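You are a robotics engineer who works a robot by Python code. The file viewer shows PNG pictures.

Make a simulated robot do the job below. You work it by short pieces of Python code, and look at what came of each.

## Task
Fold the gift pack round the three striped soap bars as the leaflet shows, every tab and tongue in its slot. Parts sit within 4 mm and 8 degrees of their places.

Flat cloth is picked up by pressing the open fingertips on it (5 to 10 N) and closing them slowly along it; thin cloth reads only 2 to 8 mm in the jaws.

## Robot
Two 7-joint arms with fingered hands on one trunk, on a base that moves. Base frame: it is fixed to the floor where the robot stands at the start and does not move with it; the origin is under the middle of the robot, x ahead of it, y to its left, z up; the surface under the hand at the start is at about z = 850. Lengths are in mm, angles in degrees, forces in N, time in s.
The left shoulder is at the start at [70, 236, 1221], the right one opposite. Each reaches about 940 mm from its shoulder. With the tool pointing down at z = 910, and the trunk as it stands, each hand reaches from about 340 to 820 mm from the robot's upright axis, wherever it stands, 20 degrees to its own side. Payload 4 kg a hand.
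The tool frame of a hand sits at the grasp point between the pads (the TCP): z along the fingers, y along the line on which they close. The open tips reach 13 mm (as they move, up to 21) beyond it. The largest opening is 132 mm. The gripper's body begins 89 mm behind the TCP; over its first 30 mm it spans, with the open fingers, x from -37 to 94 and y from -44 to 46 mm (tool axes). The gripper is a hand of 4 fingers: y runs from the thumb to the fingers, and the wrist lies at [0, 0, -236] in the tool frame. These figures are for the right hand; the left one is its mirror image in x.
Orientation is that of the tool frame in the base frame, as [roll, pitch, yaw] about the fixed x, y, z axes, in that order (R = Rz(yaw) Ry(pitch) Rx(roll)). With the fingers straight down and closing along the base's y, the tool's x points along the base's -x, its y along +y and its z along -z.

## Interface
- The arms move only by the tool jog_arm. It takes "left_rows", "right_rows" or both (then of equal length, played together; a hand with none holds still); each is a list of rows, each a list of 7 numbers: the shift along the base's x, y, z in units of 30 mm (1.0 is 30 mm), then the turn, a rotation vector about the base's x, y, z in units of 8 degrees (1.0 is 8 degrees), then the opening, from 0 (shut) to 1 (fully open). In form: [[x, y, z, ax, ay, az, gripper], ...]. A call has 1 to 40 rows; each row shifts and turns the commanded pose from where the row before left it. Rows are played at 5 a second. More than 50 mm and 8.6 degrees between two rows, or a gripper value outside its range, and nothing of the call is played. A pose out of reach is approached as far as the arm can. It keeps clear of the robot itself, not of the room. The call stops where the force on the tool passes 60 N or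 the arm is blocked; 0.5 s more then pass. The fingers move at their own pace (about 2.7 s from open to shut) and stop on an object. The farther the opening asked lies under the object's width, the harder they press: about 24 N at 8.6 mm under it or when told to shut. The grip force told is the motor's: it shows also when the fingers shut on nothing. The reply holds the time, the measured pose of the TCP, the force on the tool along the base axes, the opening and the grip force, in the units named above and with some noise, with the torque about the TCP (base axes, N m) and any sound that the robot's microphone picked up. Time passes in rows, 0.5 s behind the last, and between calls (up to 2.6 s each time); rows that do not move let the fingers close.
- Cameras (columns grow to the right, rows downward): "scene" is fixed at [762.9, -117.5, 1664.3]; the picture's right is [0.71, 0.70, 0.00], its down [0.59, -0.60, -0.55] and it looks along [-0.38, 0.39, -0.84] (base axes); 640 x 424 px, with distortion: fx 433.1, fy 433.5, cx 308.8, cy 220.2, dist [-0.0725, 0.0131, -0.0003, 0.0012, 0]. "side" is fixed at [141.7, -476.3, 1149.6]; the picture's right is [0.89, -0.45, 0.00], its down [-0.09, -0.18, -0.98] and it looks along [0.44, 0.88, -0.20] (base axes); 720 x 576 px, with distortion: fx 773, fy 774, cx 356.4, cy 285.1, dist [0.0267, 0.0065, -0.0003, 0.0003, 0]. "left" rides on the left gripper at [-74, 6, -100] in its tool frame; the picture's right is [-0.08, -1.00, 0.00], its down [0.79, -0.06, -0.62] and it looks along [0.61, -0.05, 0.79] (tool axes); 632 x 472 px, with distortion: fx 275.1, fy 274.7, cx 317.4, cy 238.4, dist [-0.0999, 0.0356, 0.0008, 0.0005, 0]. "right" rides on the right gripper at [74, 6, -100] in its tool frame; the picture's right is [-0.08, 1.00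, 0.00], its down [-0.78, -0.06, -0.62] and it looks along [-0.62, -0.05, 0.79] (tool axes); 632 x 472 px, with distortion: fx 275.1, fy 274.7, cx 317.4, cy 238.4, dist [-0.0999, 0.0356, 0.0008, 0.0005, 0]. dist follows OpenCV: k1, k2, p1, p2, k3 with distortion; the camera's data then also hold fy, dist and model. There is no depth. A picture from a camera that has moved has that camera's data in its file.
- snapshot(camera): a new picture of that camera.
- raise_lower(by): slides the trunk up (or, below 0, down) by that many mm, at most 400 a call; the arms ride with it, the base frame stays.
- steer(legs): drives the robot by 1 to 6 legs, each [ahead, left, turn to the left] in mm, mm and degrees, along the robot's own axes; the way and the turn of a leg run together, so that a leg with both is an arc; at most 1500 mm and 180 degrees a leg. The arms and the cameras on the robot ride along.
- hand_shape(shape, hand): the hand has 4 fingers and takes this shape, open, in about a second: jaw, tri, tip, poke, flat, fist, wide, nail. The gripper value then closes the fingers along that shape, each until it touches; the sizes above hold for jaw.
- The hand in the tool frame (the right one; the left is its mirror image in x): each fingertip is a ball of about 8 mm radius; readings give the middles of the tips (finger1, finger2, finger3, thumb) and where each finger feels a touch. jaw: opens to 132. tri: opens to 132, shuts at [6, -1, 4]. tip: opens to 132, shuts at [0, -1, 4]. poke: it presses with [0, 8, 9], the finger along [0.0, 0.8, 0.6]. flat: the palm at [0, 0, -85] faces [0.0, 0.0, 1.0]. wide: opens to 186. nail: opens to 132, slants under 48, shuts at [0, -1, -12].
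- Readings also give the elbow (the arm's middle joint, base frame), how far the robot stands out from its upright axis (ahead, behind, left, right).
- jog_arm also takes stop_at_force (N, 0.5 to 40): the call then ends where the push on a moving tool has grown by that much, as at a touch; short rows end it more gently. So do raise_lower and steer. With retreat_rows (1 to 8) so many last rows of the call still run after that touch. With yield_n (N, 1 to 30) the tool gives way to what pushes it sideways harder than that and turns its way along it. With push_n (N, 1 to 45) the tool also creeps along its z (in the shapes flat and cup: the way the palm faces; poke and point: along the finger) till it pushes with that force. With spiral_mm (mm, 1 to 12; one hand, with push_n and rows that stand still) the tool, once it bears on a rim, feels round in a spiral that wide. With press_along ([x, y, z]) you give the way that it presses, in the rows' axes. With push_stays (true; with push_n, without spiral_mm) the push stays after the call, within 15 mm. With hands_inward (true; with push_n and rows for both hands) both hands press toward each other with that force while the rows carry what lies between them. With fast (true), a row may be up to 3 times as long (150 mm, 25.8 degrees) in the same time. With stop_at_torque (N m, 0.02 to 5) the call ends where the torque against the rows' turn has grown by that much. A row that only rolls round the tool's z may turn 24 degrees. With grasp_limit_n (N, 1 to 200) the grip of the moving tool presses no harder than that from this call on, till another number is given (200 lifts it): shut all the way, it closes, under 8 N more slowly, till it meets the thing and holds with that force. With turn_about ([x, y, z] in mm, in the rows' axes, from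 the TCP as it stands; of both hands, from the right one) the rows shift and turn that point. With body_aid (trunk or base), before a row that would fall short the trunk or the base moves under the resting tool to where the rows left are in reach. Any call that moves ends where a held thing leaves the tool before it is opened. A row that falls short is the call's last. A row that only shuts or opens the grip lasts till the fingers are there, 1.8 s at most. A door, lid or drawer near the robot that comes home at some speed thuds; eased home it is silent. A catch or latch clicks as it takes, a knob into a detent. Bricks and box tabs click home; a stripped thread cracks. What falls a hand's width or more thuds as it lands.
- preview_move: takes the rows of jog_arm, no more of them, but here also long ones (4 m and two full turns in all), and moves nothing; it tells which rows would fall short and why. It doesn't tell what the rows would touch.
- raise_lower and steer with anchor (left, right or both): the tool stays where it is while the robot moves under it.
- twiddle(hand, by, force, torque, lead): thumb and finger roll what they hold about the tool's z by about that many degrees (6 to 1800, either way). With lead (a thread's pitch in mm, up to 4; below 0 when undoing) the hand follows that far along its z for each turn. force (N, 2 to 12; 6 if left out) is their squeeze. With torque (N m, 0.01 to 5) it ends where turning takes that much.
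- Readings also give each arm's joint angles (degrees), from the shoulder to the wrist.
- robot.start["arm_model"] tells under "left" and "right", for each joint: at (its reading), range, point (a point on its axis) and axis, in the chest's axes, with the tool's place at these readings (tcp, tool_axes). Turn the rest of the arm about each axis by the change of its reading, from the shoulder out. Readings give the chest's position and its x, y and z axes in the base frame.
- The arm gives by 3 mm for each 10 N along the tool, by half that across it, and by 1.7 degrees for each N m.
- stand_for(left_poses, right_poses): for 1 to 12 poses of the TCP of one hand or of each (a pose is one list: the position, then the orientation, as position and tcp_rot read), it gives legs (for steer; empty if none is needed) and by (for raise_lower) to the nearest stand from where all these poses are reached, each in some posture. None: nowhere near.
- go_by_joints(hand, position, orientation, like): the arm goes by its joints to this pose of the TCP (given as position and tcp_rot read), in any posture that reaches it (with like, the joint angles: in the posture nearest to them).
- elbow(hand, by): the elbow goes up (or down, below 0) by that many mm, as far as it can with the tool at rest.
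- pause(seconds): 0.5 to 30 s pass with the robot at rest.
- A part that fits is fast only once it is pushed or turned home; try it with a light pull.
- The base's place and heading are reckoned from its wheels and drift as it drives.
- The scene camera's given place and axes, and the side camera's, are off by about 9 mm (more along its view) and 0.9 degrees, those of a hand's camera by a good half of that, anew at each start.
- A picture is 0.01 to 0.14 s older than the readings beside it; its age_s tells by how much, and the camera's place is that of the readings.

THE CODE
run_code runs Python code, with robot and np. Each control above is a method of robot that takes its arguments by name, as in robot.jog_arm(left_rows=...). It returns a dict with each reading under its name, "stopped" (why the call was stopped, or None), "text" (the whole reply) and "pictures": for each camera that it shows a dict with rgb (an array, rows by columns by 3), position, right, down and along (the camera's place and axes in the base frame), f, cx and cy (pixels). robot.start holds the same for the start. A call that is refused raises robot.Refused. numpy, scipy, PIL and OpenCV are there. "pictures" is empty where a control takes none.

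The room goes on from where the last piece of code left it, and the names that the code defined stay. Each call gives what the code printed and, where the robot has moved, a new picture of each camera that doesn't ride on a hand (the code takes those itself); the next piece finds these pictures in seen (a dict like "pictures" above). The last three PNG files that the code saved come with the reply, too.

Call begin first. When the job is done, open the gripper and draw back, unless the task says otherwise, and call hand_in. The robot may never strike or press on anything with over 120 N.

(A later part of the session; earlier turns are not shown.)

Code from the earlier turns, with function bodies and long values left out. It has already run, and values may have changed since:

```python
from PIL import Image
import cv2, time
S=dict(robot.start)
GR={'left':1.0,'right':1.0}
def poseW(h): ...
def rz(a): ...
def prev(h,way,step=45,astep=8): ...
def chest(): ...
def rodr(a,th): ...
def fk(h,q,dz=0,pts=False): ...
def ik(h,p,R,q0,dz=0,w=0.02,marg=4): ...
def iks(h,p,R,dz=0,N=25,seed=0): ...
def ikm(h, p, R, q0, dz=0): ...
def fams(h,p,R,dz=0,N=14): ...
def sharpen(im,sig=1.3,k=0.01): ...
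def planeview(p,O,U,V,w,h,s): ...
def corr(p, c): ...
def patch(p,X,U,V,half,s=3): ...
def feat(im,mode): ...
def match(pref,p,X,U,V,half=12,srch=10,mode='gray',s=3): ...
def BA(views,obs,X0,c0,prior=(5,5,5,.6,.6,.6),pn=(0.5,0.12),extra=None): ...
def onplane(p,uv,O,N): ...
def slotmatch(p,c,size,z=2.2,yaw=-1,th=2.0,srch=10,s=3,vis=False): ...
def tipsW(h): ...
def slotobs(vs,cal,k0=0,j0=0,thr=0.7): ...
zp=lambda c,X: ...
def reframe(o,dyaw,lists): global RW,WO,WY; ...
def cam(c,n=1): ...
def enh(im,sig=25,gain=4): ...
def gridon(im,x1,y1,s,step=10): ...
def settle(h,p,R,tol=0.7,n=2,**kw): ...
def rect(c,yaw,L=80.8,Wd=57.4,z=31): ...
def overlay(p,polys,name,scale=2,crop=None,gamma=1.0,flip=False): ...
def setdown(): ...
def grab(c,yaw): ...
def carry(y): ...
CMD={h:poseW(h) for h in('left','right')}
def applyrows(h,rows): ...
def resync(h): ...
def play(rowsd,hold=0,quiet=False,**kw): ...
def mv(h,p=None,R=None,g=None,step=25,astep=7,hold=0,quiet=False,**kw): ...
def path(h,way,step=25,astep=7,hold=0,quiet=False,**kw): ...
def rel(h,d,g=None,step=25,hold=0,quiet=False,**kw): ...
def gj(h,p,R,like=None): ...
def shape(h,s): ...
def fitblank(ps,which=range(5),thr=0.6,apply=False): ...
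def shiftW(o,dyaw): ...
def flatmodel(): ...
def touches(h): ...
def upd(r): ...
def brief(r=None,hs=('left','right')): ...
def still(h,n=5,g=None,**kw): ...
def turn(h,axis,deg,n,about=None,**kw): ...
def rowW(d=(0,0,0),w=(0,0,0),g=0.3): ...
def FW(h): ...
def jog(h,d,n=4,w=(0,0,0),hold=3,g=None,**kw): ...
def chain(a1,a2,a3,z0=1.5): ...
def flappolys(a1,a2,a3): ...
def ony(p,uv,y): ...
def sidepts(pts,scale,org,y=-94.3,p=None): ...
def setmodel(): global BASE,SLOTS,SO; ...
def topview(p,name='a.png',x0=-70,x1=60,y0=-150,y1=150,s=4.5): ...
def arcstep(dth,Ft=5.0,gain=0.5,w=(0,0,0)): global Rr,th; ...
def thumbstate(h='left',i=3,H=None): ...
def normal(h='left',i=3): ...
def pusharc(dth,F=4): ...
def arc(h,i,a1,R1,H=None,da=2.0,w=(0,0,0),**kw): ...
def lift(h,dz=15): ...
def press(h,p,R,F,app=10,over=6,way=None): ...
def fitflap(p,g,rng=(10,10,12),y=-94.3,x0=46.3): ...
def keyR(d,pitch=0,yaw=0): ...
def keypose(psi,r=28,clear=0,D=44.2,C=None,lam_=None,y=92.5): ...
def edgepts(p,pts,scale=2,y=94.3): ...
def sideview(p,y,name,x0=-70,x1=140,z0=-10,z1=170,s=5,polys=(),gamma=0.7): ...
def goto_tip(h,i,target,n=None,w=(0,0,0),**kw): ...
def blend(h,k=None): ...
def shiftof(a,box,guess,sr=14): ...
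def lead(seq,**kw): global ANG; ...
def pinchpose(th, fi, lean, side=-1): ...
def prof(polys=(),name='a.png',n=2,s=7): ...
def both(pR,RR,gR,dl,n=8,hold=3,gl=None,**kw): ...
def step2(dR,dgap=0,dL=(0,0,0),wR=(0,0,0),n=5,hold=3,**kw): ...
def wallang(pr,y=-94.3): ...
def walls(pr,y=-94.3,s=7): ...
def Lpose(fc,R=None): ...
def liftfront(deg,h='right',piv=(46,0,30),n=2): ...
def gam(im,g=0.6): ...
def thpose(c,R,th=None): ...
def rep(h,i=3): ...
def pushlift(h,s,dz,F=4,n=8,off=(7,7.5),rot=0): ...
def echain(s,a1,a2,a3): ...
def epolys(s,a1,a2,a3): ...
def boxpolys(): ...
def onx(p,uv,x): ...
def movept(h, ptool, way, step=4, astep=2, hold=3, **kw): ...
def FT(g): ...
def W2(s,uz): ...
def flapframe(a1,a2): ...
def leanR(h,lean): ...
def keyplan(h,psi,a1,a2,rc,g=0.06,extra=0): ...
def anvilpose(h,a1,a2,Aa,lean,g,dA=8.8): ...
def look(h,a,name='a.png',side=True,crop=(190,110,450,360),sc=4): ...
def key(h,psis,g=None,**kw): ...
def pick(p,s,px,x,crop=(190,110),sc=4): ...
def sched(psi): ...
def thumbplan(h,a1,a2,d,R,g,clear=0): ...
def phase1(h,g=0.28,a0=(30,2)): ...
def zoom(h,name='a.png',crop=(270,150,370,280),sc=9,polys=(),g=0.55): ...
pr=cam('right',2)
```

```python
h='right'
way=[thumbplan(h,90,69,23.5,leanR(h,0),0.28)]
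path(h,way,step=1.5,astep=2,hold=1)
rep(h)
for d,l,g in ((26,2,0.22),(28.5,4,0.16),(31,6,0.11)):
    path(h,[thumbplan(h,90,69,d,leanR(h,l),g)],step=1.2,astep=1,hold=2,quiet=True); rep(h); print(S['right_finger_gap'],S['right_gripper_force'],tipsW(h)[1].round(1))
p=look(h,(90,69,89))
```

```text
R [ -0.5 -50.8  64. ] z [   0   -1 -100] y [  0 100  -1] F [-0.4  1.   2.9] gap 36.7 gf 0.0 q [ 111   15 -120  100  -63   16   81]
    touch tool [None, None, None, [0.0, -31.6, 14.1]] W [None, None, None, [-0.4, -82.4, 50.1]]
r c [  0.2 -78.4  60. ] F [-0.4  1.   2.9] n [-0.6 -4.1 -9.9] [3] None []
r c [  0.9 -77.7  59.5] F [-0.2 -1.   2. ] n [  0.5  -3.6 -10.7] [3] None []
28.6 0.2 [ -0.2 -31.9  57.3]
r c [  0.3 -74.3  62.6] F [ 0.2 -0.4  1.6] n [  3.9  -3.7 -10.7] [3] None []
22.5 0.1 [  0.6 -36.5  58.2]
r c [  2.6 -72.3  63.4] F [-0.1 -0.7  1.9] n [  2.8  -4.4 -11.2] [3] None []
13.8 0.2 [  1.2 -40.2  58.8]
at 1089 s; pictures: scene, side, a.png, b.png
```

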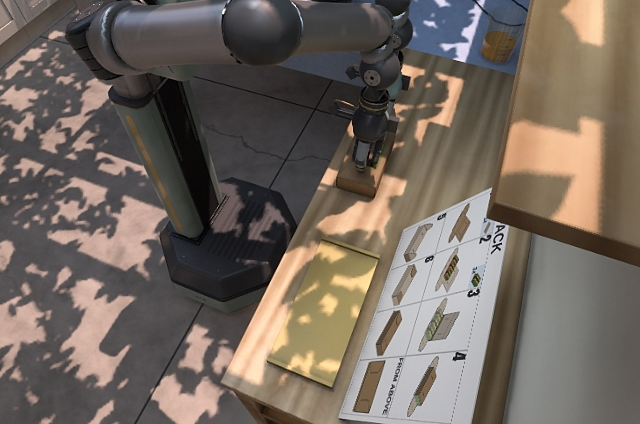

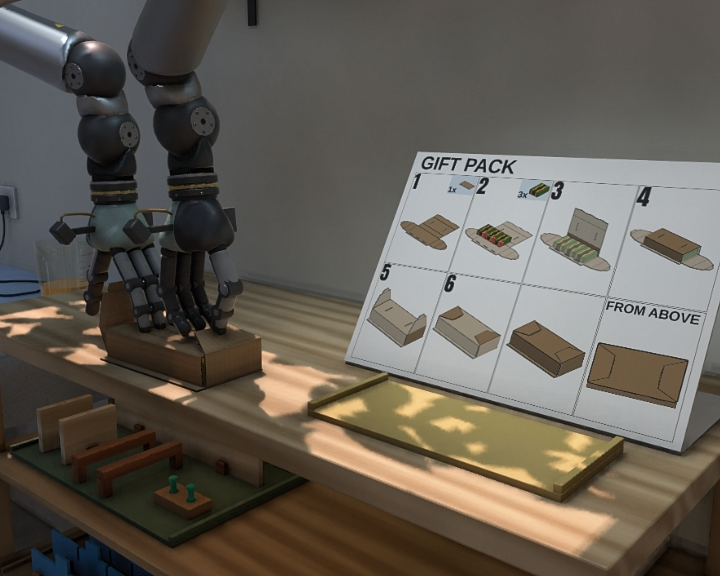

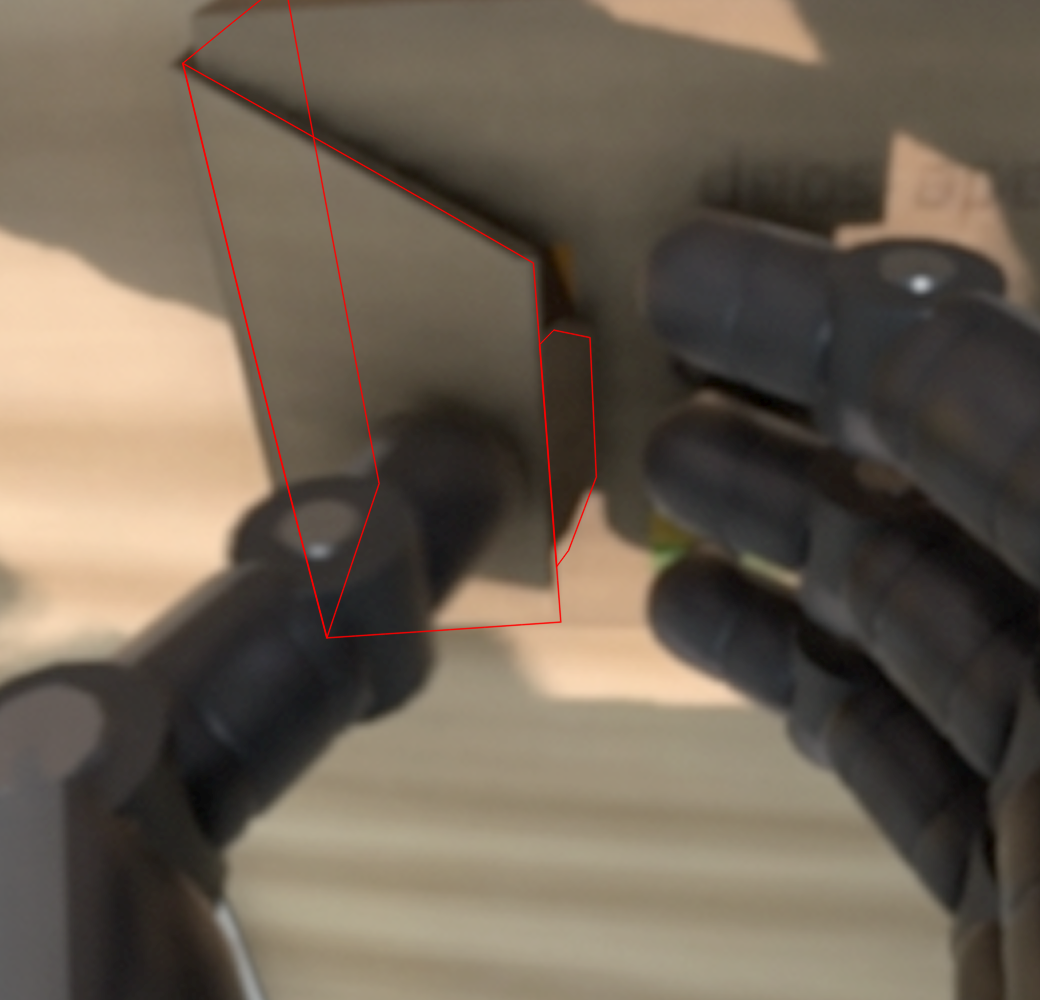

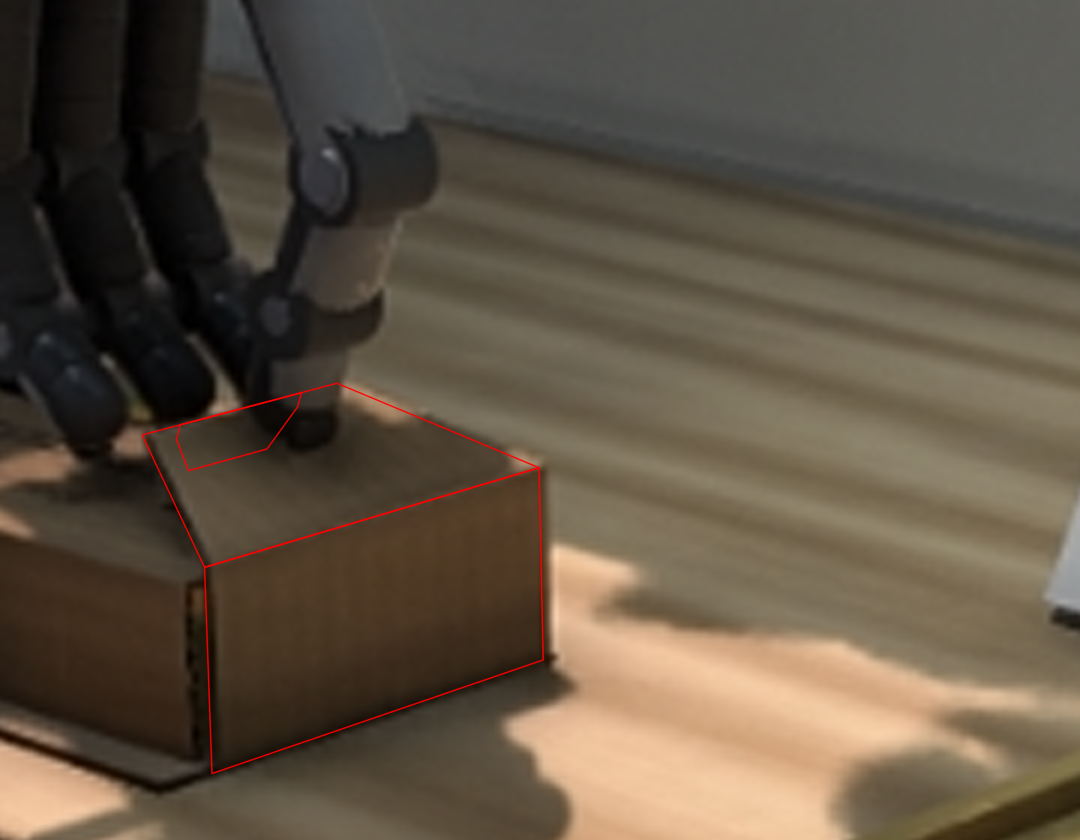

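```python
path(h,[thumbplan(h,90,69,33,leanR(h,8),0.06)],step=1.2,astep=1,hold=2,quiet=True); rep(h); print(S['right_finger_gap'],S['right_gripper_force'],tipsW(h)[1].round(1))
path(h,[thumbplan(h,90,69,30.5,leanR(h,9),0.06)],step=1,astep=1,hold=3,quiet=True); rep(h); print(S['right_finger_gap'],S['right_gripper_force'],tipsW(h)[1].round(1),normal(h,1))
p=zoom(h,'a.png',crop=(220,110,390,290),sc=6)
overlay(cam('side',2),epolys(-1,90,71,89),'b.png',6,crop=(150,260,330,400))
```

```text
r c [ -0.6 -69.8  62.6] F [ 0.1 -0.5  1.6] n [  3.8  -2.9 -11.6] [3] None []
7.6 0.0 [  0.1 -44.7  57.6]
r c [  1.4 -76.2  62.9] F [-0.5 -0.9  1.9] n [-0.4 -3.7 -9.6] [3] None []
7.5 0.0 [  0.8 -49.9  57.7] None
at 1092 s; pictures: scene, side, a.png, b.png
```

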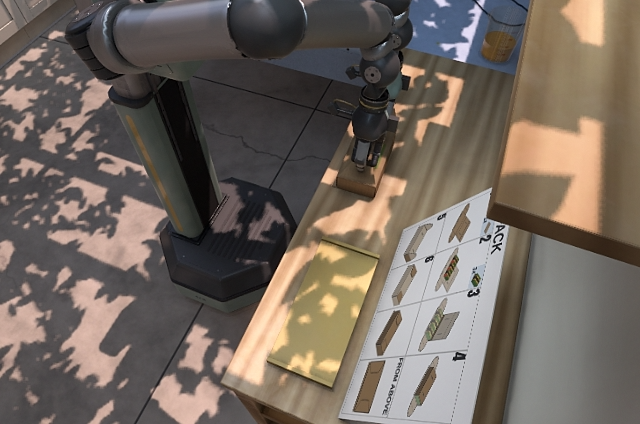

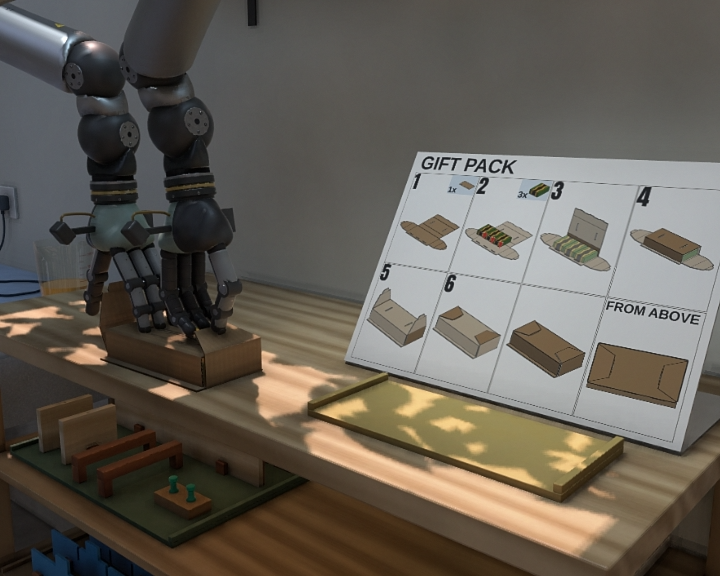

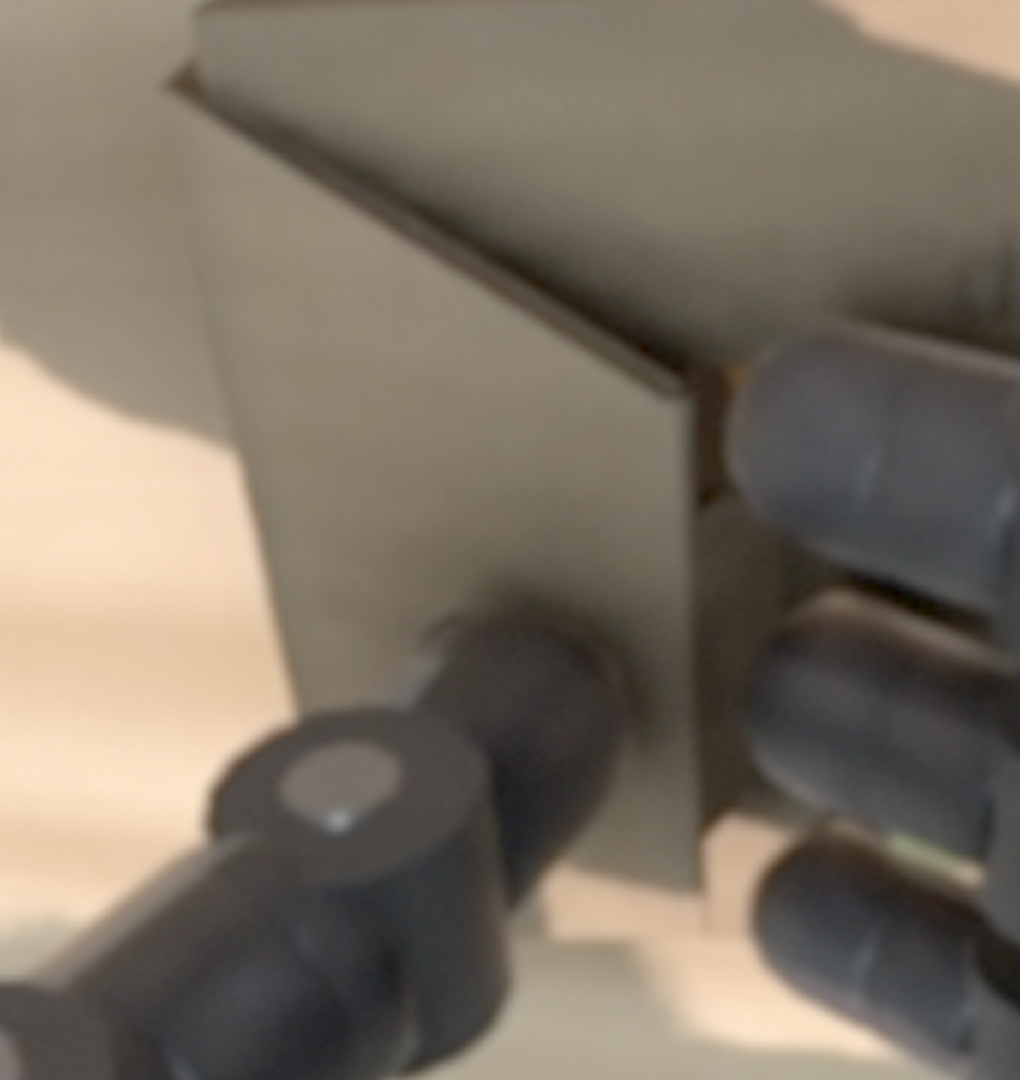

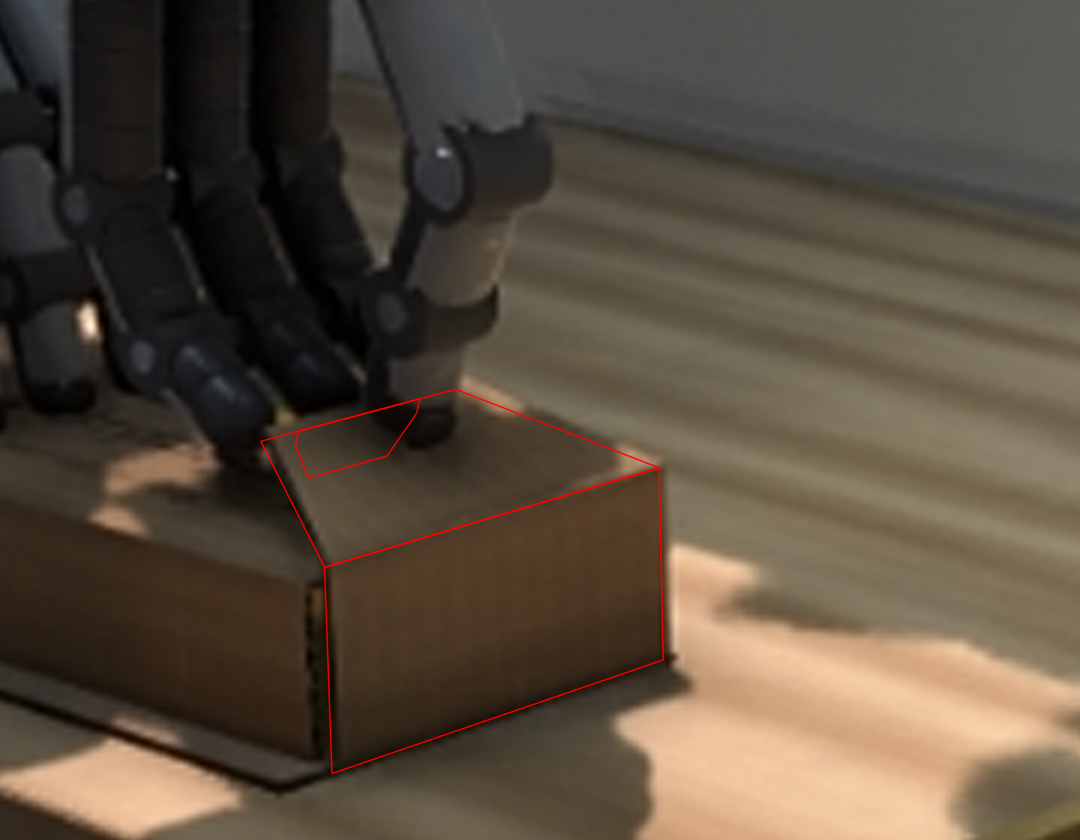

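```python
for i in range(4):
    jog(h,(0,-1.0,-0.3),n=2,hold=3,quiet=True); rep(h); print('   ',tipsW(h)[1].round(1),normal(h,1),S['right_gripper_force'])
    t=S['_last'].get('right_touch')
    if t and any(t[:3]): break
p=zoom(h,'a.png',crop=(220,110,390,290),sc=6)
```

```text
r c [  0.9 -74.3  62.3] F [ 0.2 -0.4  1.5] n [  0.3  -3.9 -10.6] [3] None []
    [  1.  -50.   56.3] None 0.0
r c [  1.6 -75.5  61.6] F [0.4 0.1 2.5] n [ 0.2 -3.3 -9.9] [3] None []
    [  1.5 -51.   56.8] None 0.1
r c [  0.9 -78.1  63.1] F [0.2 0.3 2. ] n [  0.4  -2.4 -11.3] [3] None []
    [  0.6 -52.1  57. ] None 0.1
r c [  1.2 -78.9  63.4] F [ 0.4 -0.   2.4] n [  0.2  -2.8 -11. ] [3] None []
    [  0.9 -52.9  57.3] None 0.1
at 1097 s; pictures: scene, side, a.png
```

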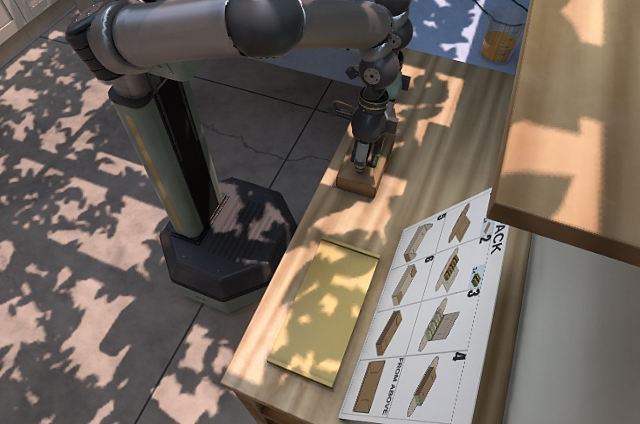

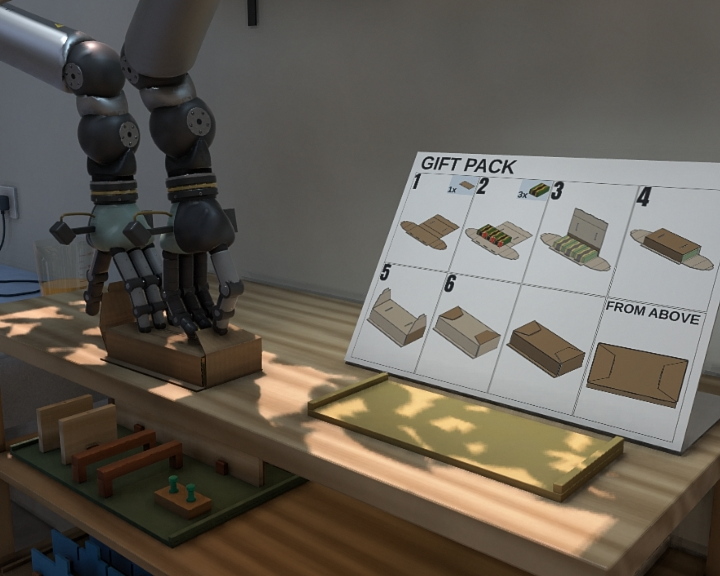

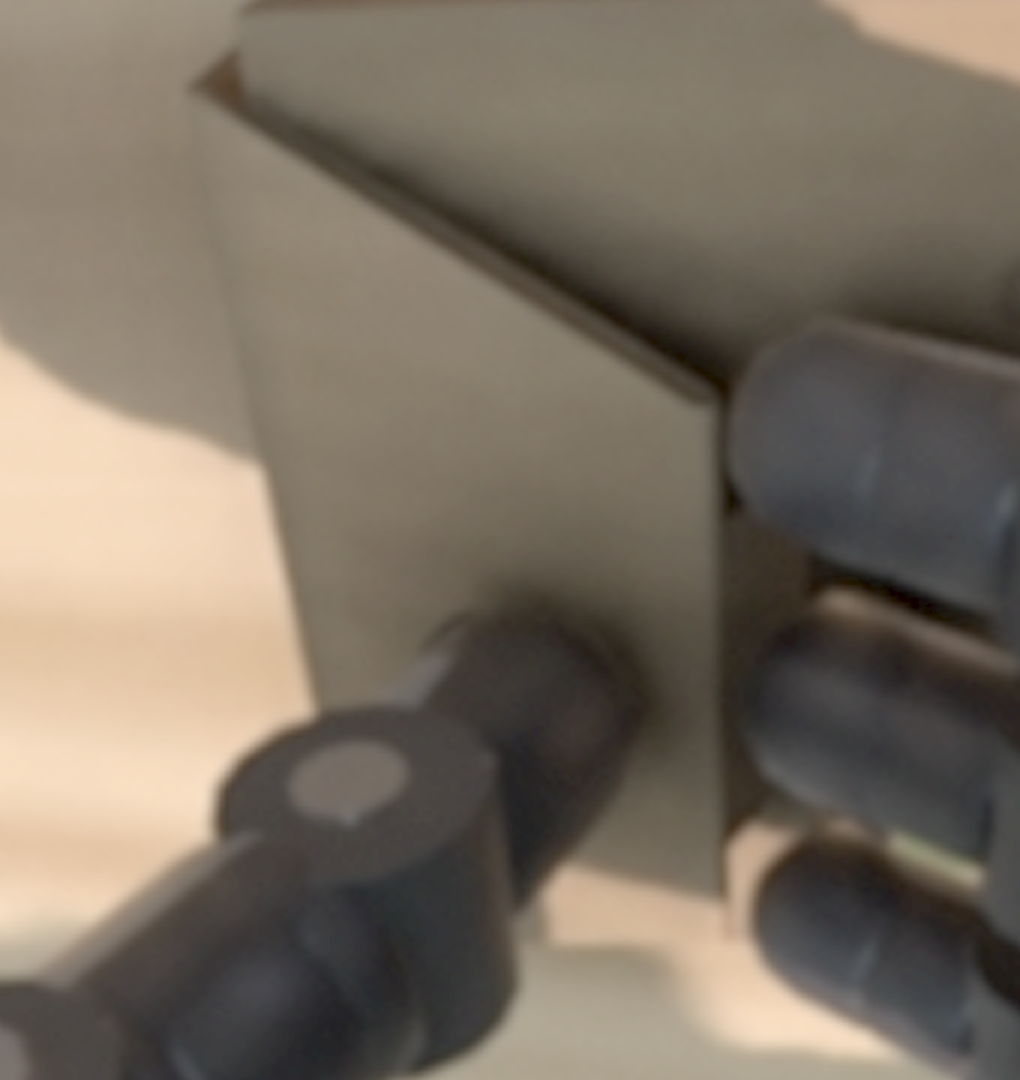

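```python
jog(h,(0,-1.2,-0.3),n=2,hold=3,quiet=True); rep(h); print('   ',tipsW(h)[1].round(1),normal(h,1),S['right_gripper_force'])
p=zoom(h,'a.png',crop=(220,110,390,290),sc=6)
for i in range(4):
    jog(h,(0,0,-0.8),n=2,hold=4,quiet=True); rep(h); print('   ',tipsW(h)[1].round(1),normal(h,1),S['right_gripper_force'])
    if FW(h)[2]>4.5: break
p=zoom(h,'b.png',crop=(220,110,390,290),sc=6)
overlay(cam('side',2),epolys(-1,87,79,89),'c.png',6,crop=(150,260,330,400))
```

```text
r c [  0.4 -78.8  60.7] F [-0.   0.7  3. ] n [  0.4  -3.1 -10.3] [1, 3] None []
    [  0.1 -53.5  56. ] [-0.1 -7.7 -4. ] 0.0
r c [ -0.2 -79.6  61.9] F [-0.2  0.3  2.8] n [  1.1  -2.7 -10. ] [1, 3] None []
    [  0.  -53.9  55.7] [ 0.3 -7.5 -2.6] 0.1
r c [  0.7 -80.2  60.9] F [0.5 0.6 3.7] n [ -1.7  -3.9 -10.4] [3] None []
    [ -0.3 -54.4  54.8] None 0.1
r c [  0.2 -80.5  62.2] F [0.4 0.5 2.7] n [ -0.1  -3.5 -12.8] [3] None []
    [  0.3 -55.2  55.3] None 0.0
r c [  1.  -78.   58.3] F [ 0.6 -0.4  5. ] n [-1.7 -3.8 -9.8] [3] None []
    [  0.8 -53.8  53.6] None 0.1
at 1104 s; pictures: scene, side, a.png, b.png, c.png
```

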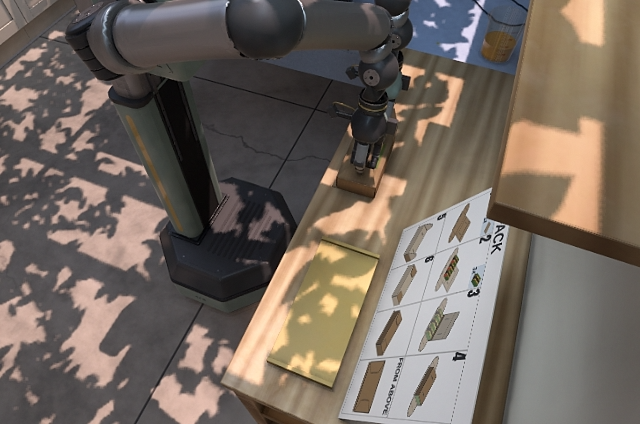

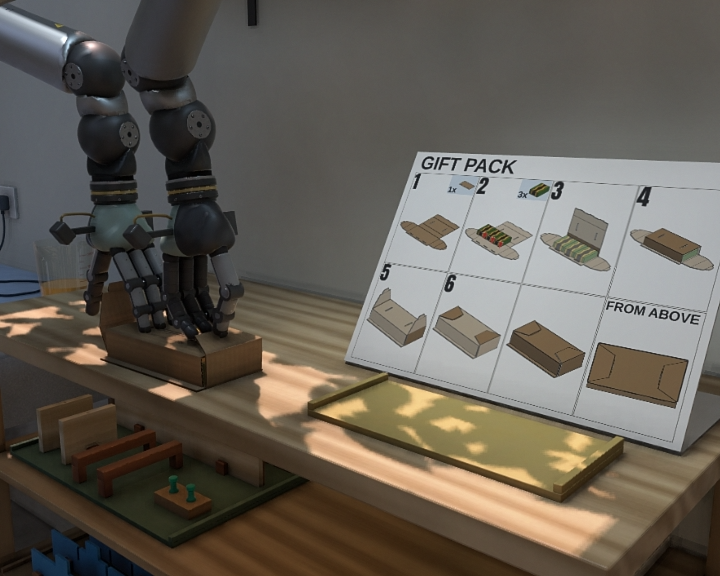

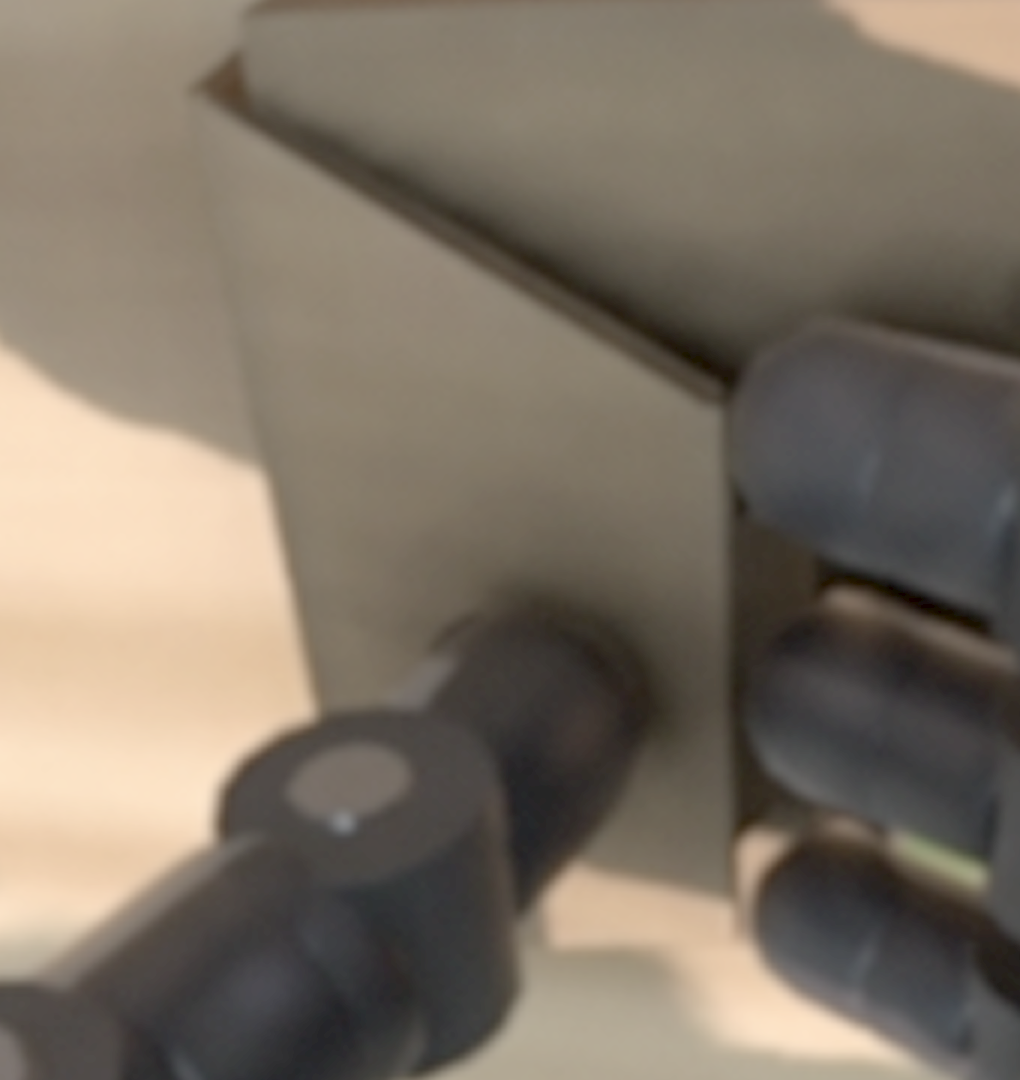

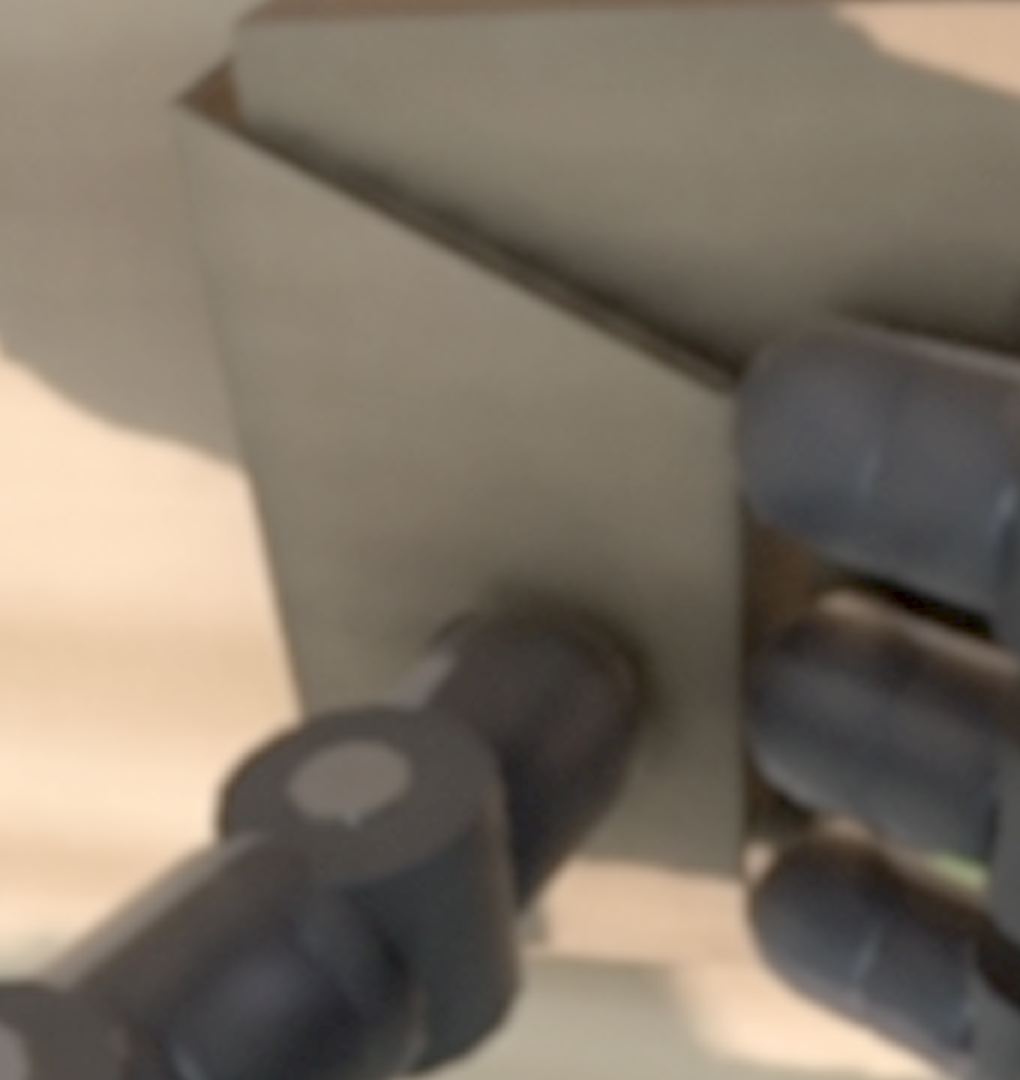

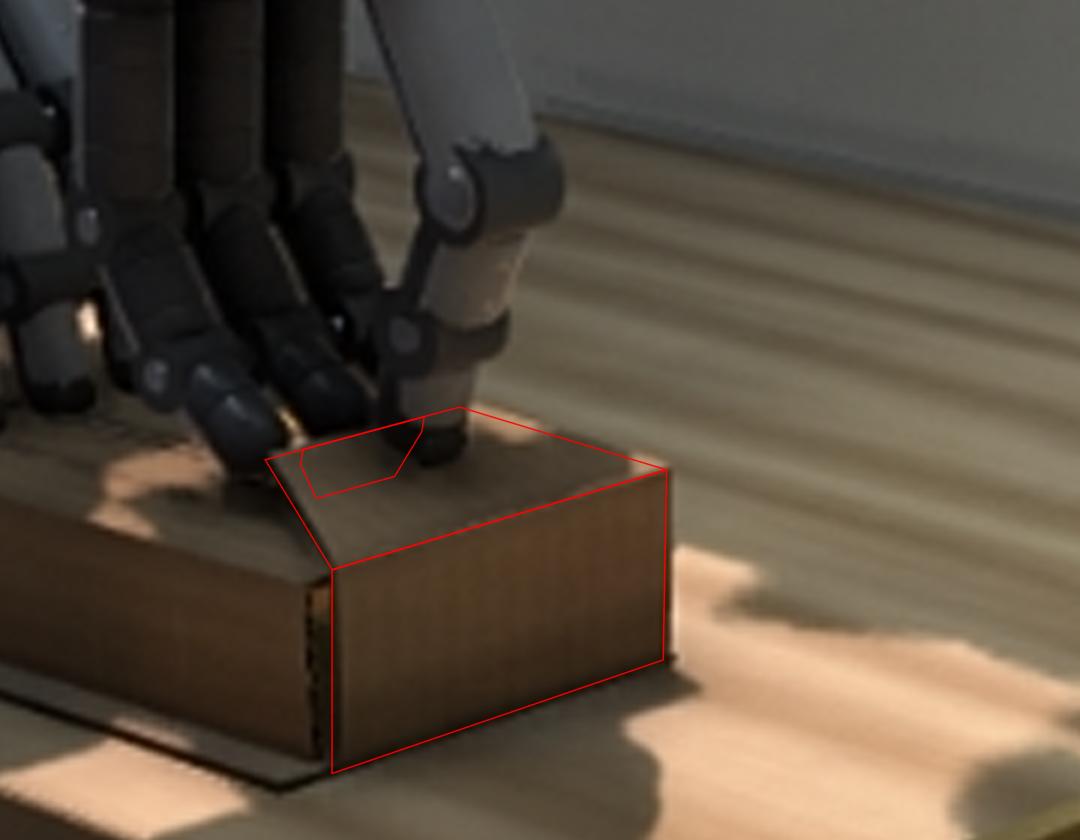

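```python
def thumbC(h):
    p,R=CMD[h]; return p+R.apply(FT(GR[h])[1])
def tpose(h,c,lean,g):
    R=leanR(h,lean); return np.array(c,float)-R.apply(FT(g)[1]),R,g
c=thumbC(h); print(c)
path(h,[tpose(h,c+[0,0.5,-0.2],5,0.06)],step=1,astep=1,hold=1,quiet=True); rep(h)
for l,g,dy,dz in ((2,0.11,1.5,-0.4),(0,0.16,3,-0.5),(-2,0.21,4.5,-0.6)):
    path(h,[tpose(h,c+[0,dy,dz],l,g)],step=1.6,astep=1,hold=2,quiet=True); rep(h)
p=zoom(h,'a.png',crop=(220,110,390,290),sc=6)
overlay(cam('side',2),epolys(-1,87,79,89),'c.png',6,crop=(150,260,330,400))
```

```text
[  1.  -79.9  59. ]
r c [  0.7 -78.8  60. ] F [ 0.7 -0.4  5.8] n [ -1.3  -2.4 -10.8] [3] None []
r c [  0.8 -77.9  59.8] F [-1.3 -0.4  4.2] n [  2.5  -1.9 -11.4] [3] None []
r c [  0.2 -77.9  60.5] F [-0.7 -1.3  6.3] n [  0.5  -2.9 -10.6] [3] None []
r c [  1.5 -77.6  59.8] F [-0.8 -2.4  6.5] n [ -0.6  -2.7 -10.8] [3] None []
at 1110 s; pictures: scene, side, a.png, c.png
```

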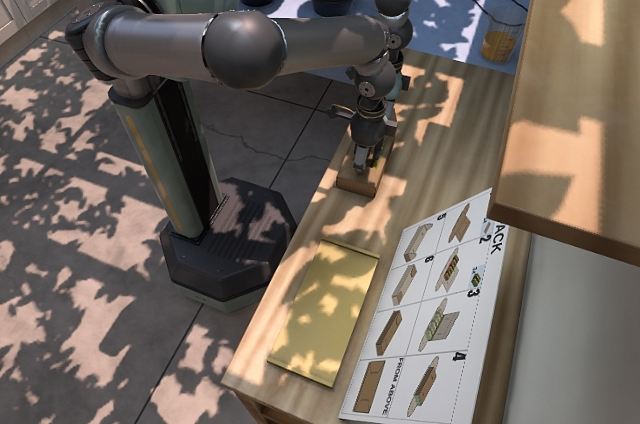

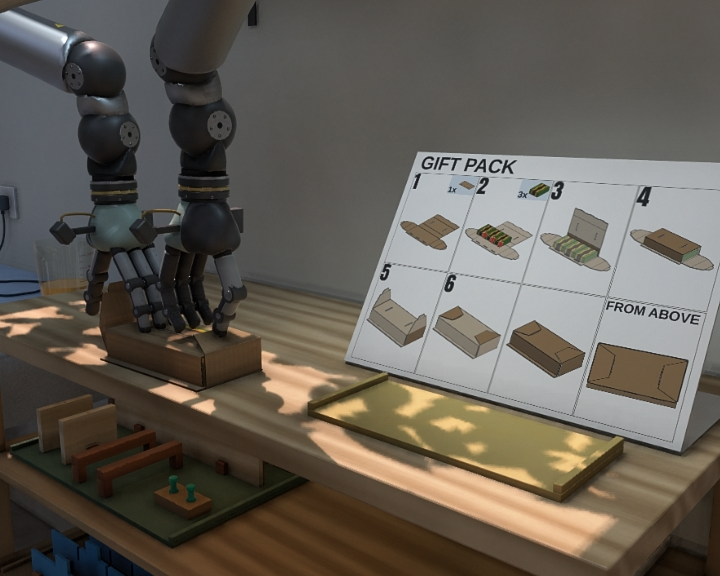

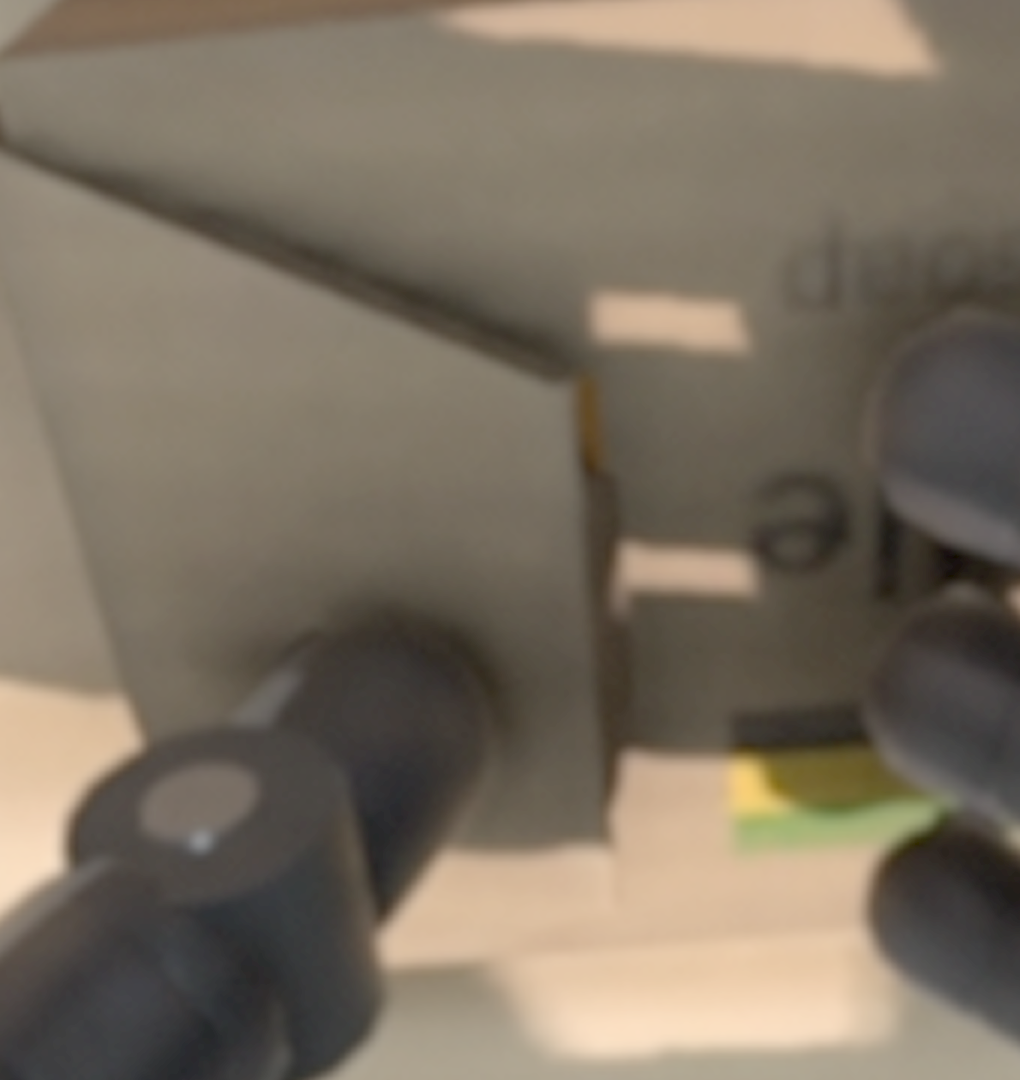

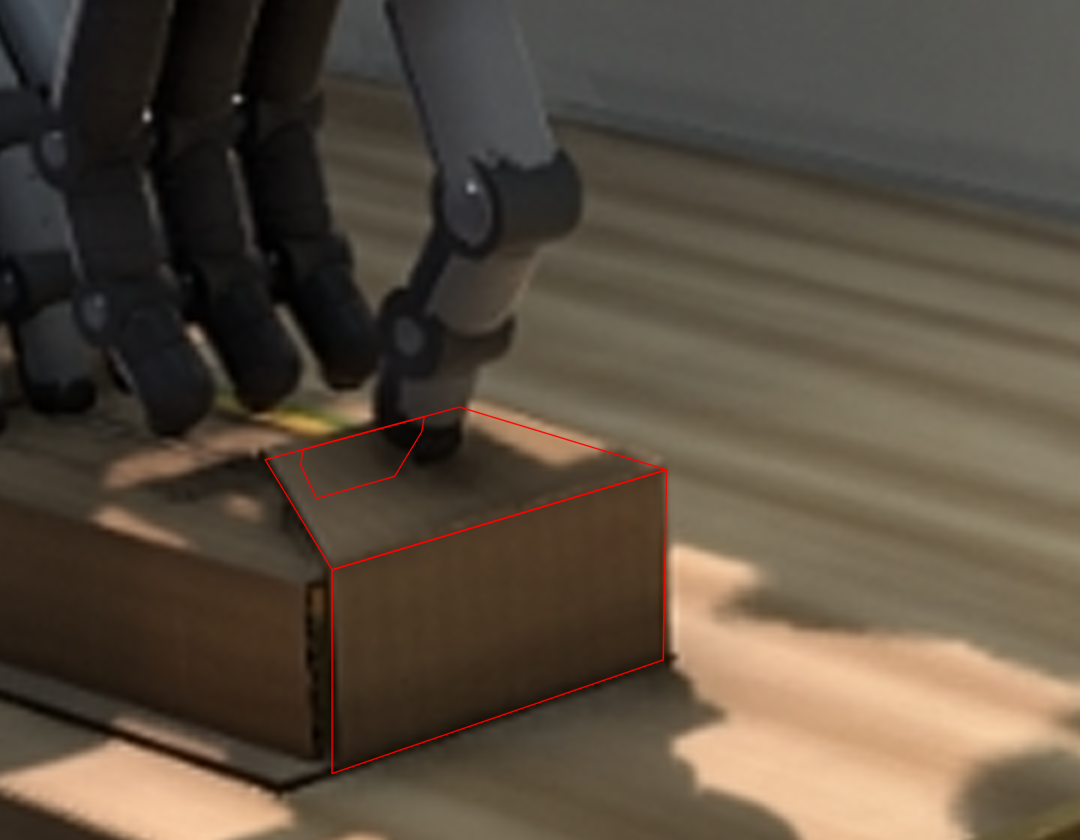

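```python
p=cam(h,6)
im=p['rgb'][160:260,295:345].astype(float); im=np.clip((im-im.min())/(np.percentile(im,85)-im.min()),0,1)**0.7*255
Image.fromarray(cv2.resize(im.astype(np.uint8),None,fx=12,fy=12,interpolation=cv2.INTER_CUBIC)).save('a.png')
print(p['position'])
```

```text
[-75.8 -56.6 164.9]
at 1110 s; pictures: a.png
```

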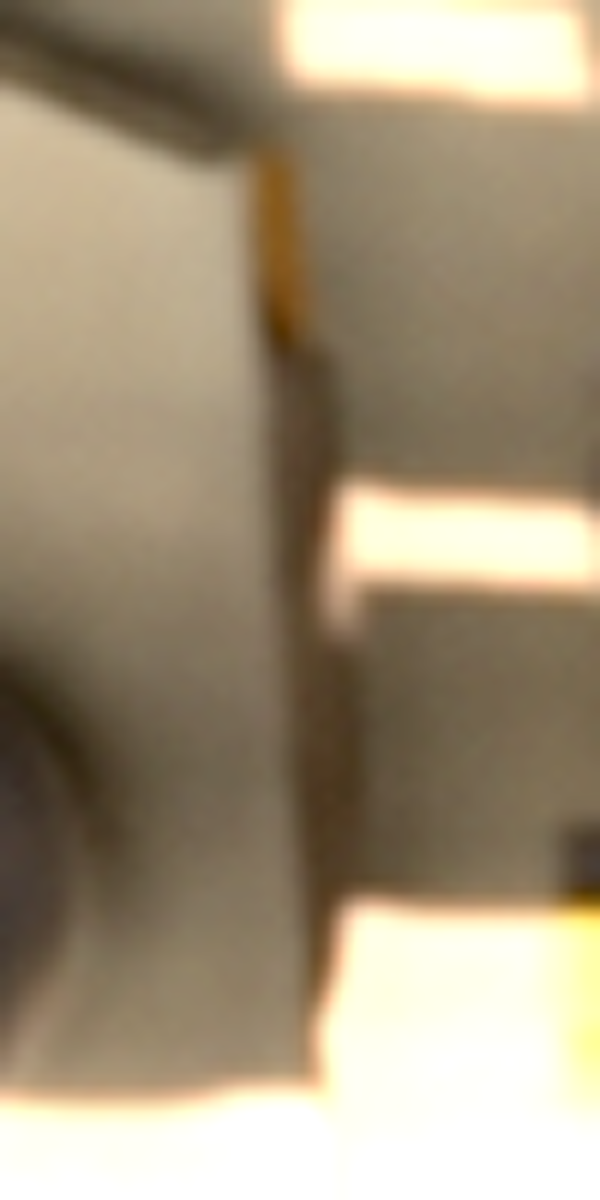

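```python
def zz(h,name,crop=(285,160,355,260),sc=10,n=4,pc=85):
    p=cam(h,n); im=p['rgb'][crop[1]:crop[3],crop[0]:crop[2]].astype(float); im=np.clip((im-im.min())/(np.percentile(im,pc)-im.min()),0,1)**0.7*255
    im=cv2.resize(im.astype(np.uint8),None,fx=sc,fy=sc,interpolation=cv2.INTER_CUBIC)
    if name: Image.fromarray(im).save(name)
    return im
ims=[]
jog(h,(0,-1.0,1.0),n=2,hold=4,quiet=True); rep(h); ims.append(zz(h,None,sc=7))
jog(h,(0,-1.5,0.0),n=2,hold=4,quiet=True); rep(h); ims.append(zz(h,None,sc=7))
jog(h,(0,-1.5,-0.2),n=2,hold=4,quiet=True); rep(h); ims.append(zz(h,None,sc=7))
Image.fromarray(np.hstack(ims)).save('a.png')
```

```text
r c [  1.5 -77.8  59.7] F [-0.2 -3.4  5.9] n [-0.8 -3.  -9.8] [3] None []
r c [  1.5 -77.8  59.9] F [ 0.5 -2.6  3.6] n [ -1.3  -2.8 -11.1] [3] None []
r c [  1.  -76.1  61. ] F [ 0.5 -1.1  3. ] n [ -0.4  -3.  -10.4] [3] None []
at 1114 s; pictures: scene, side, a.png
```

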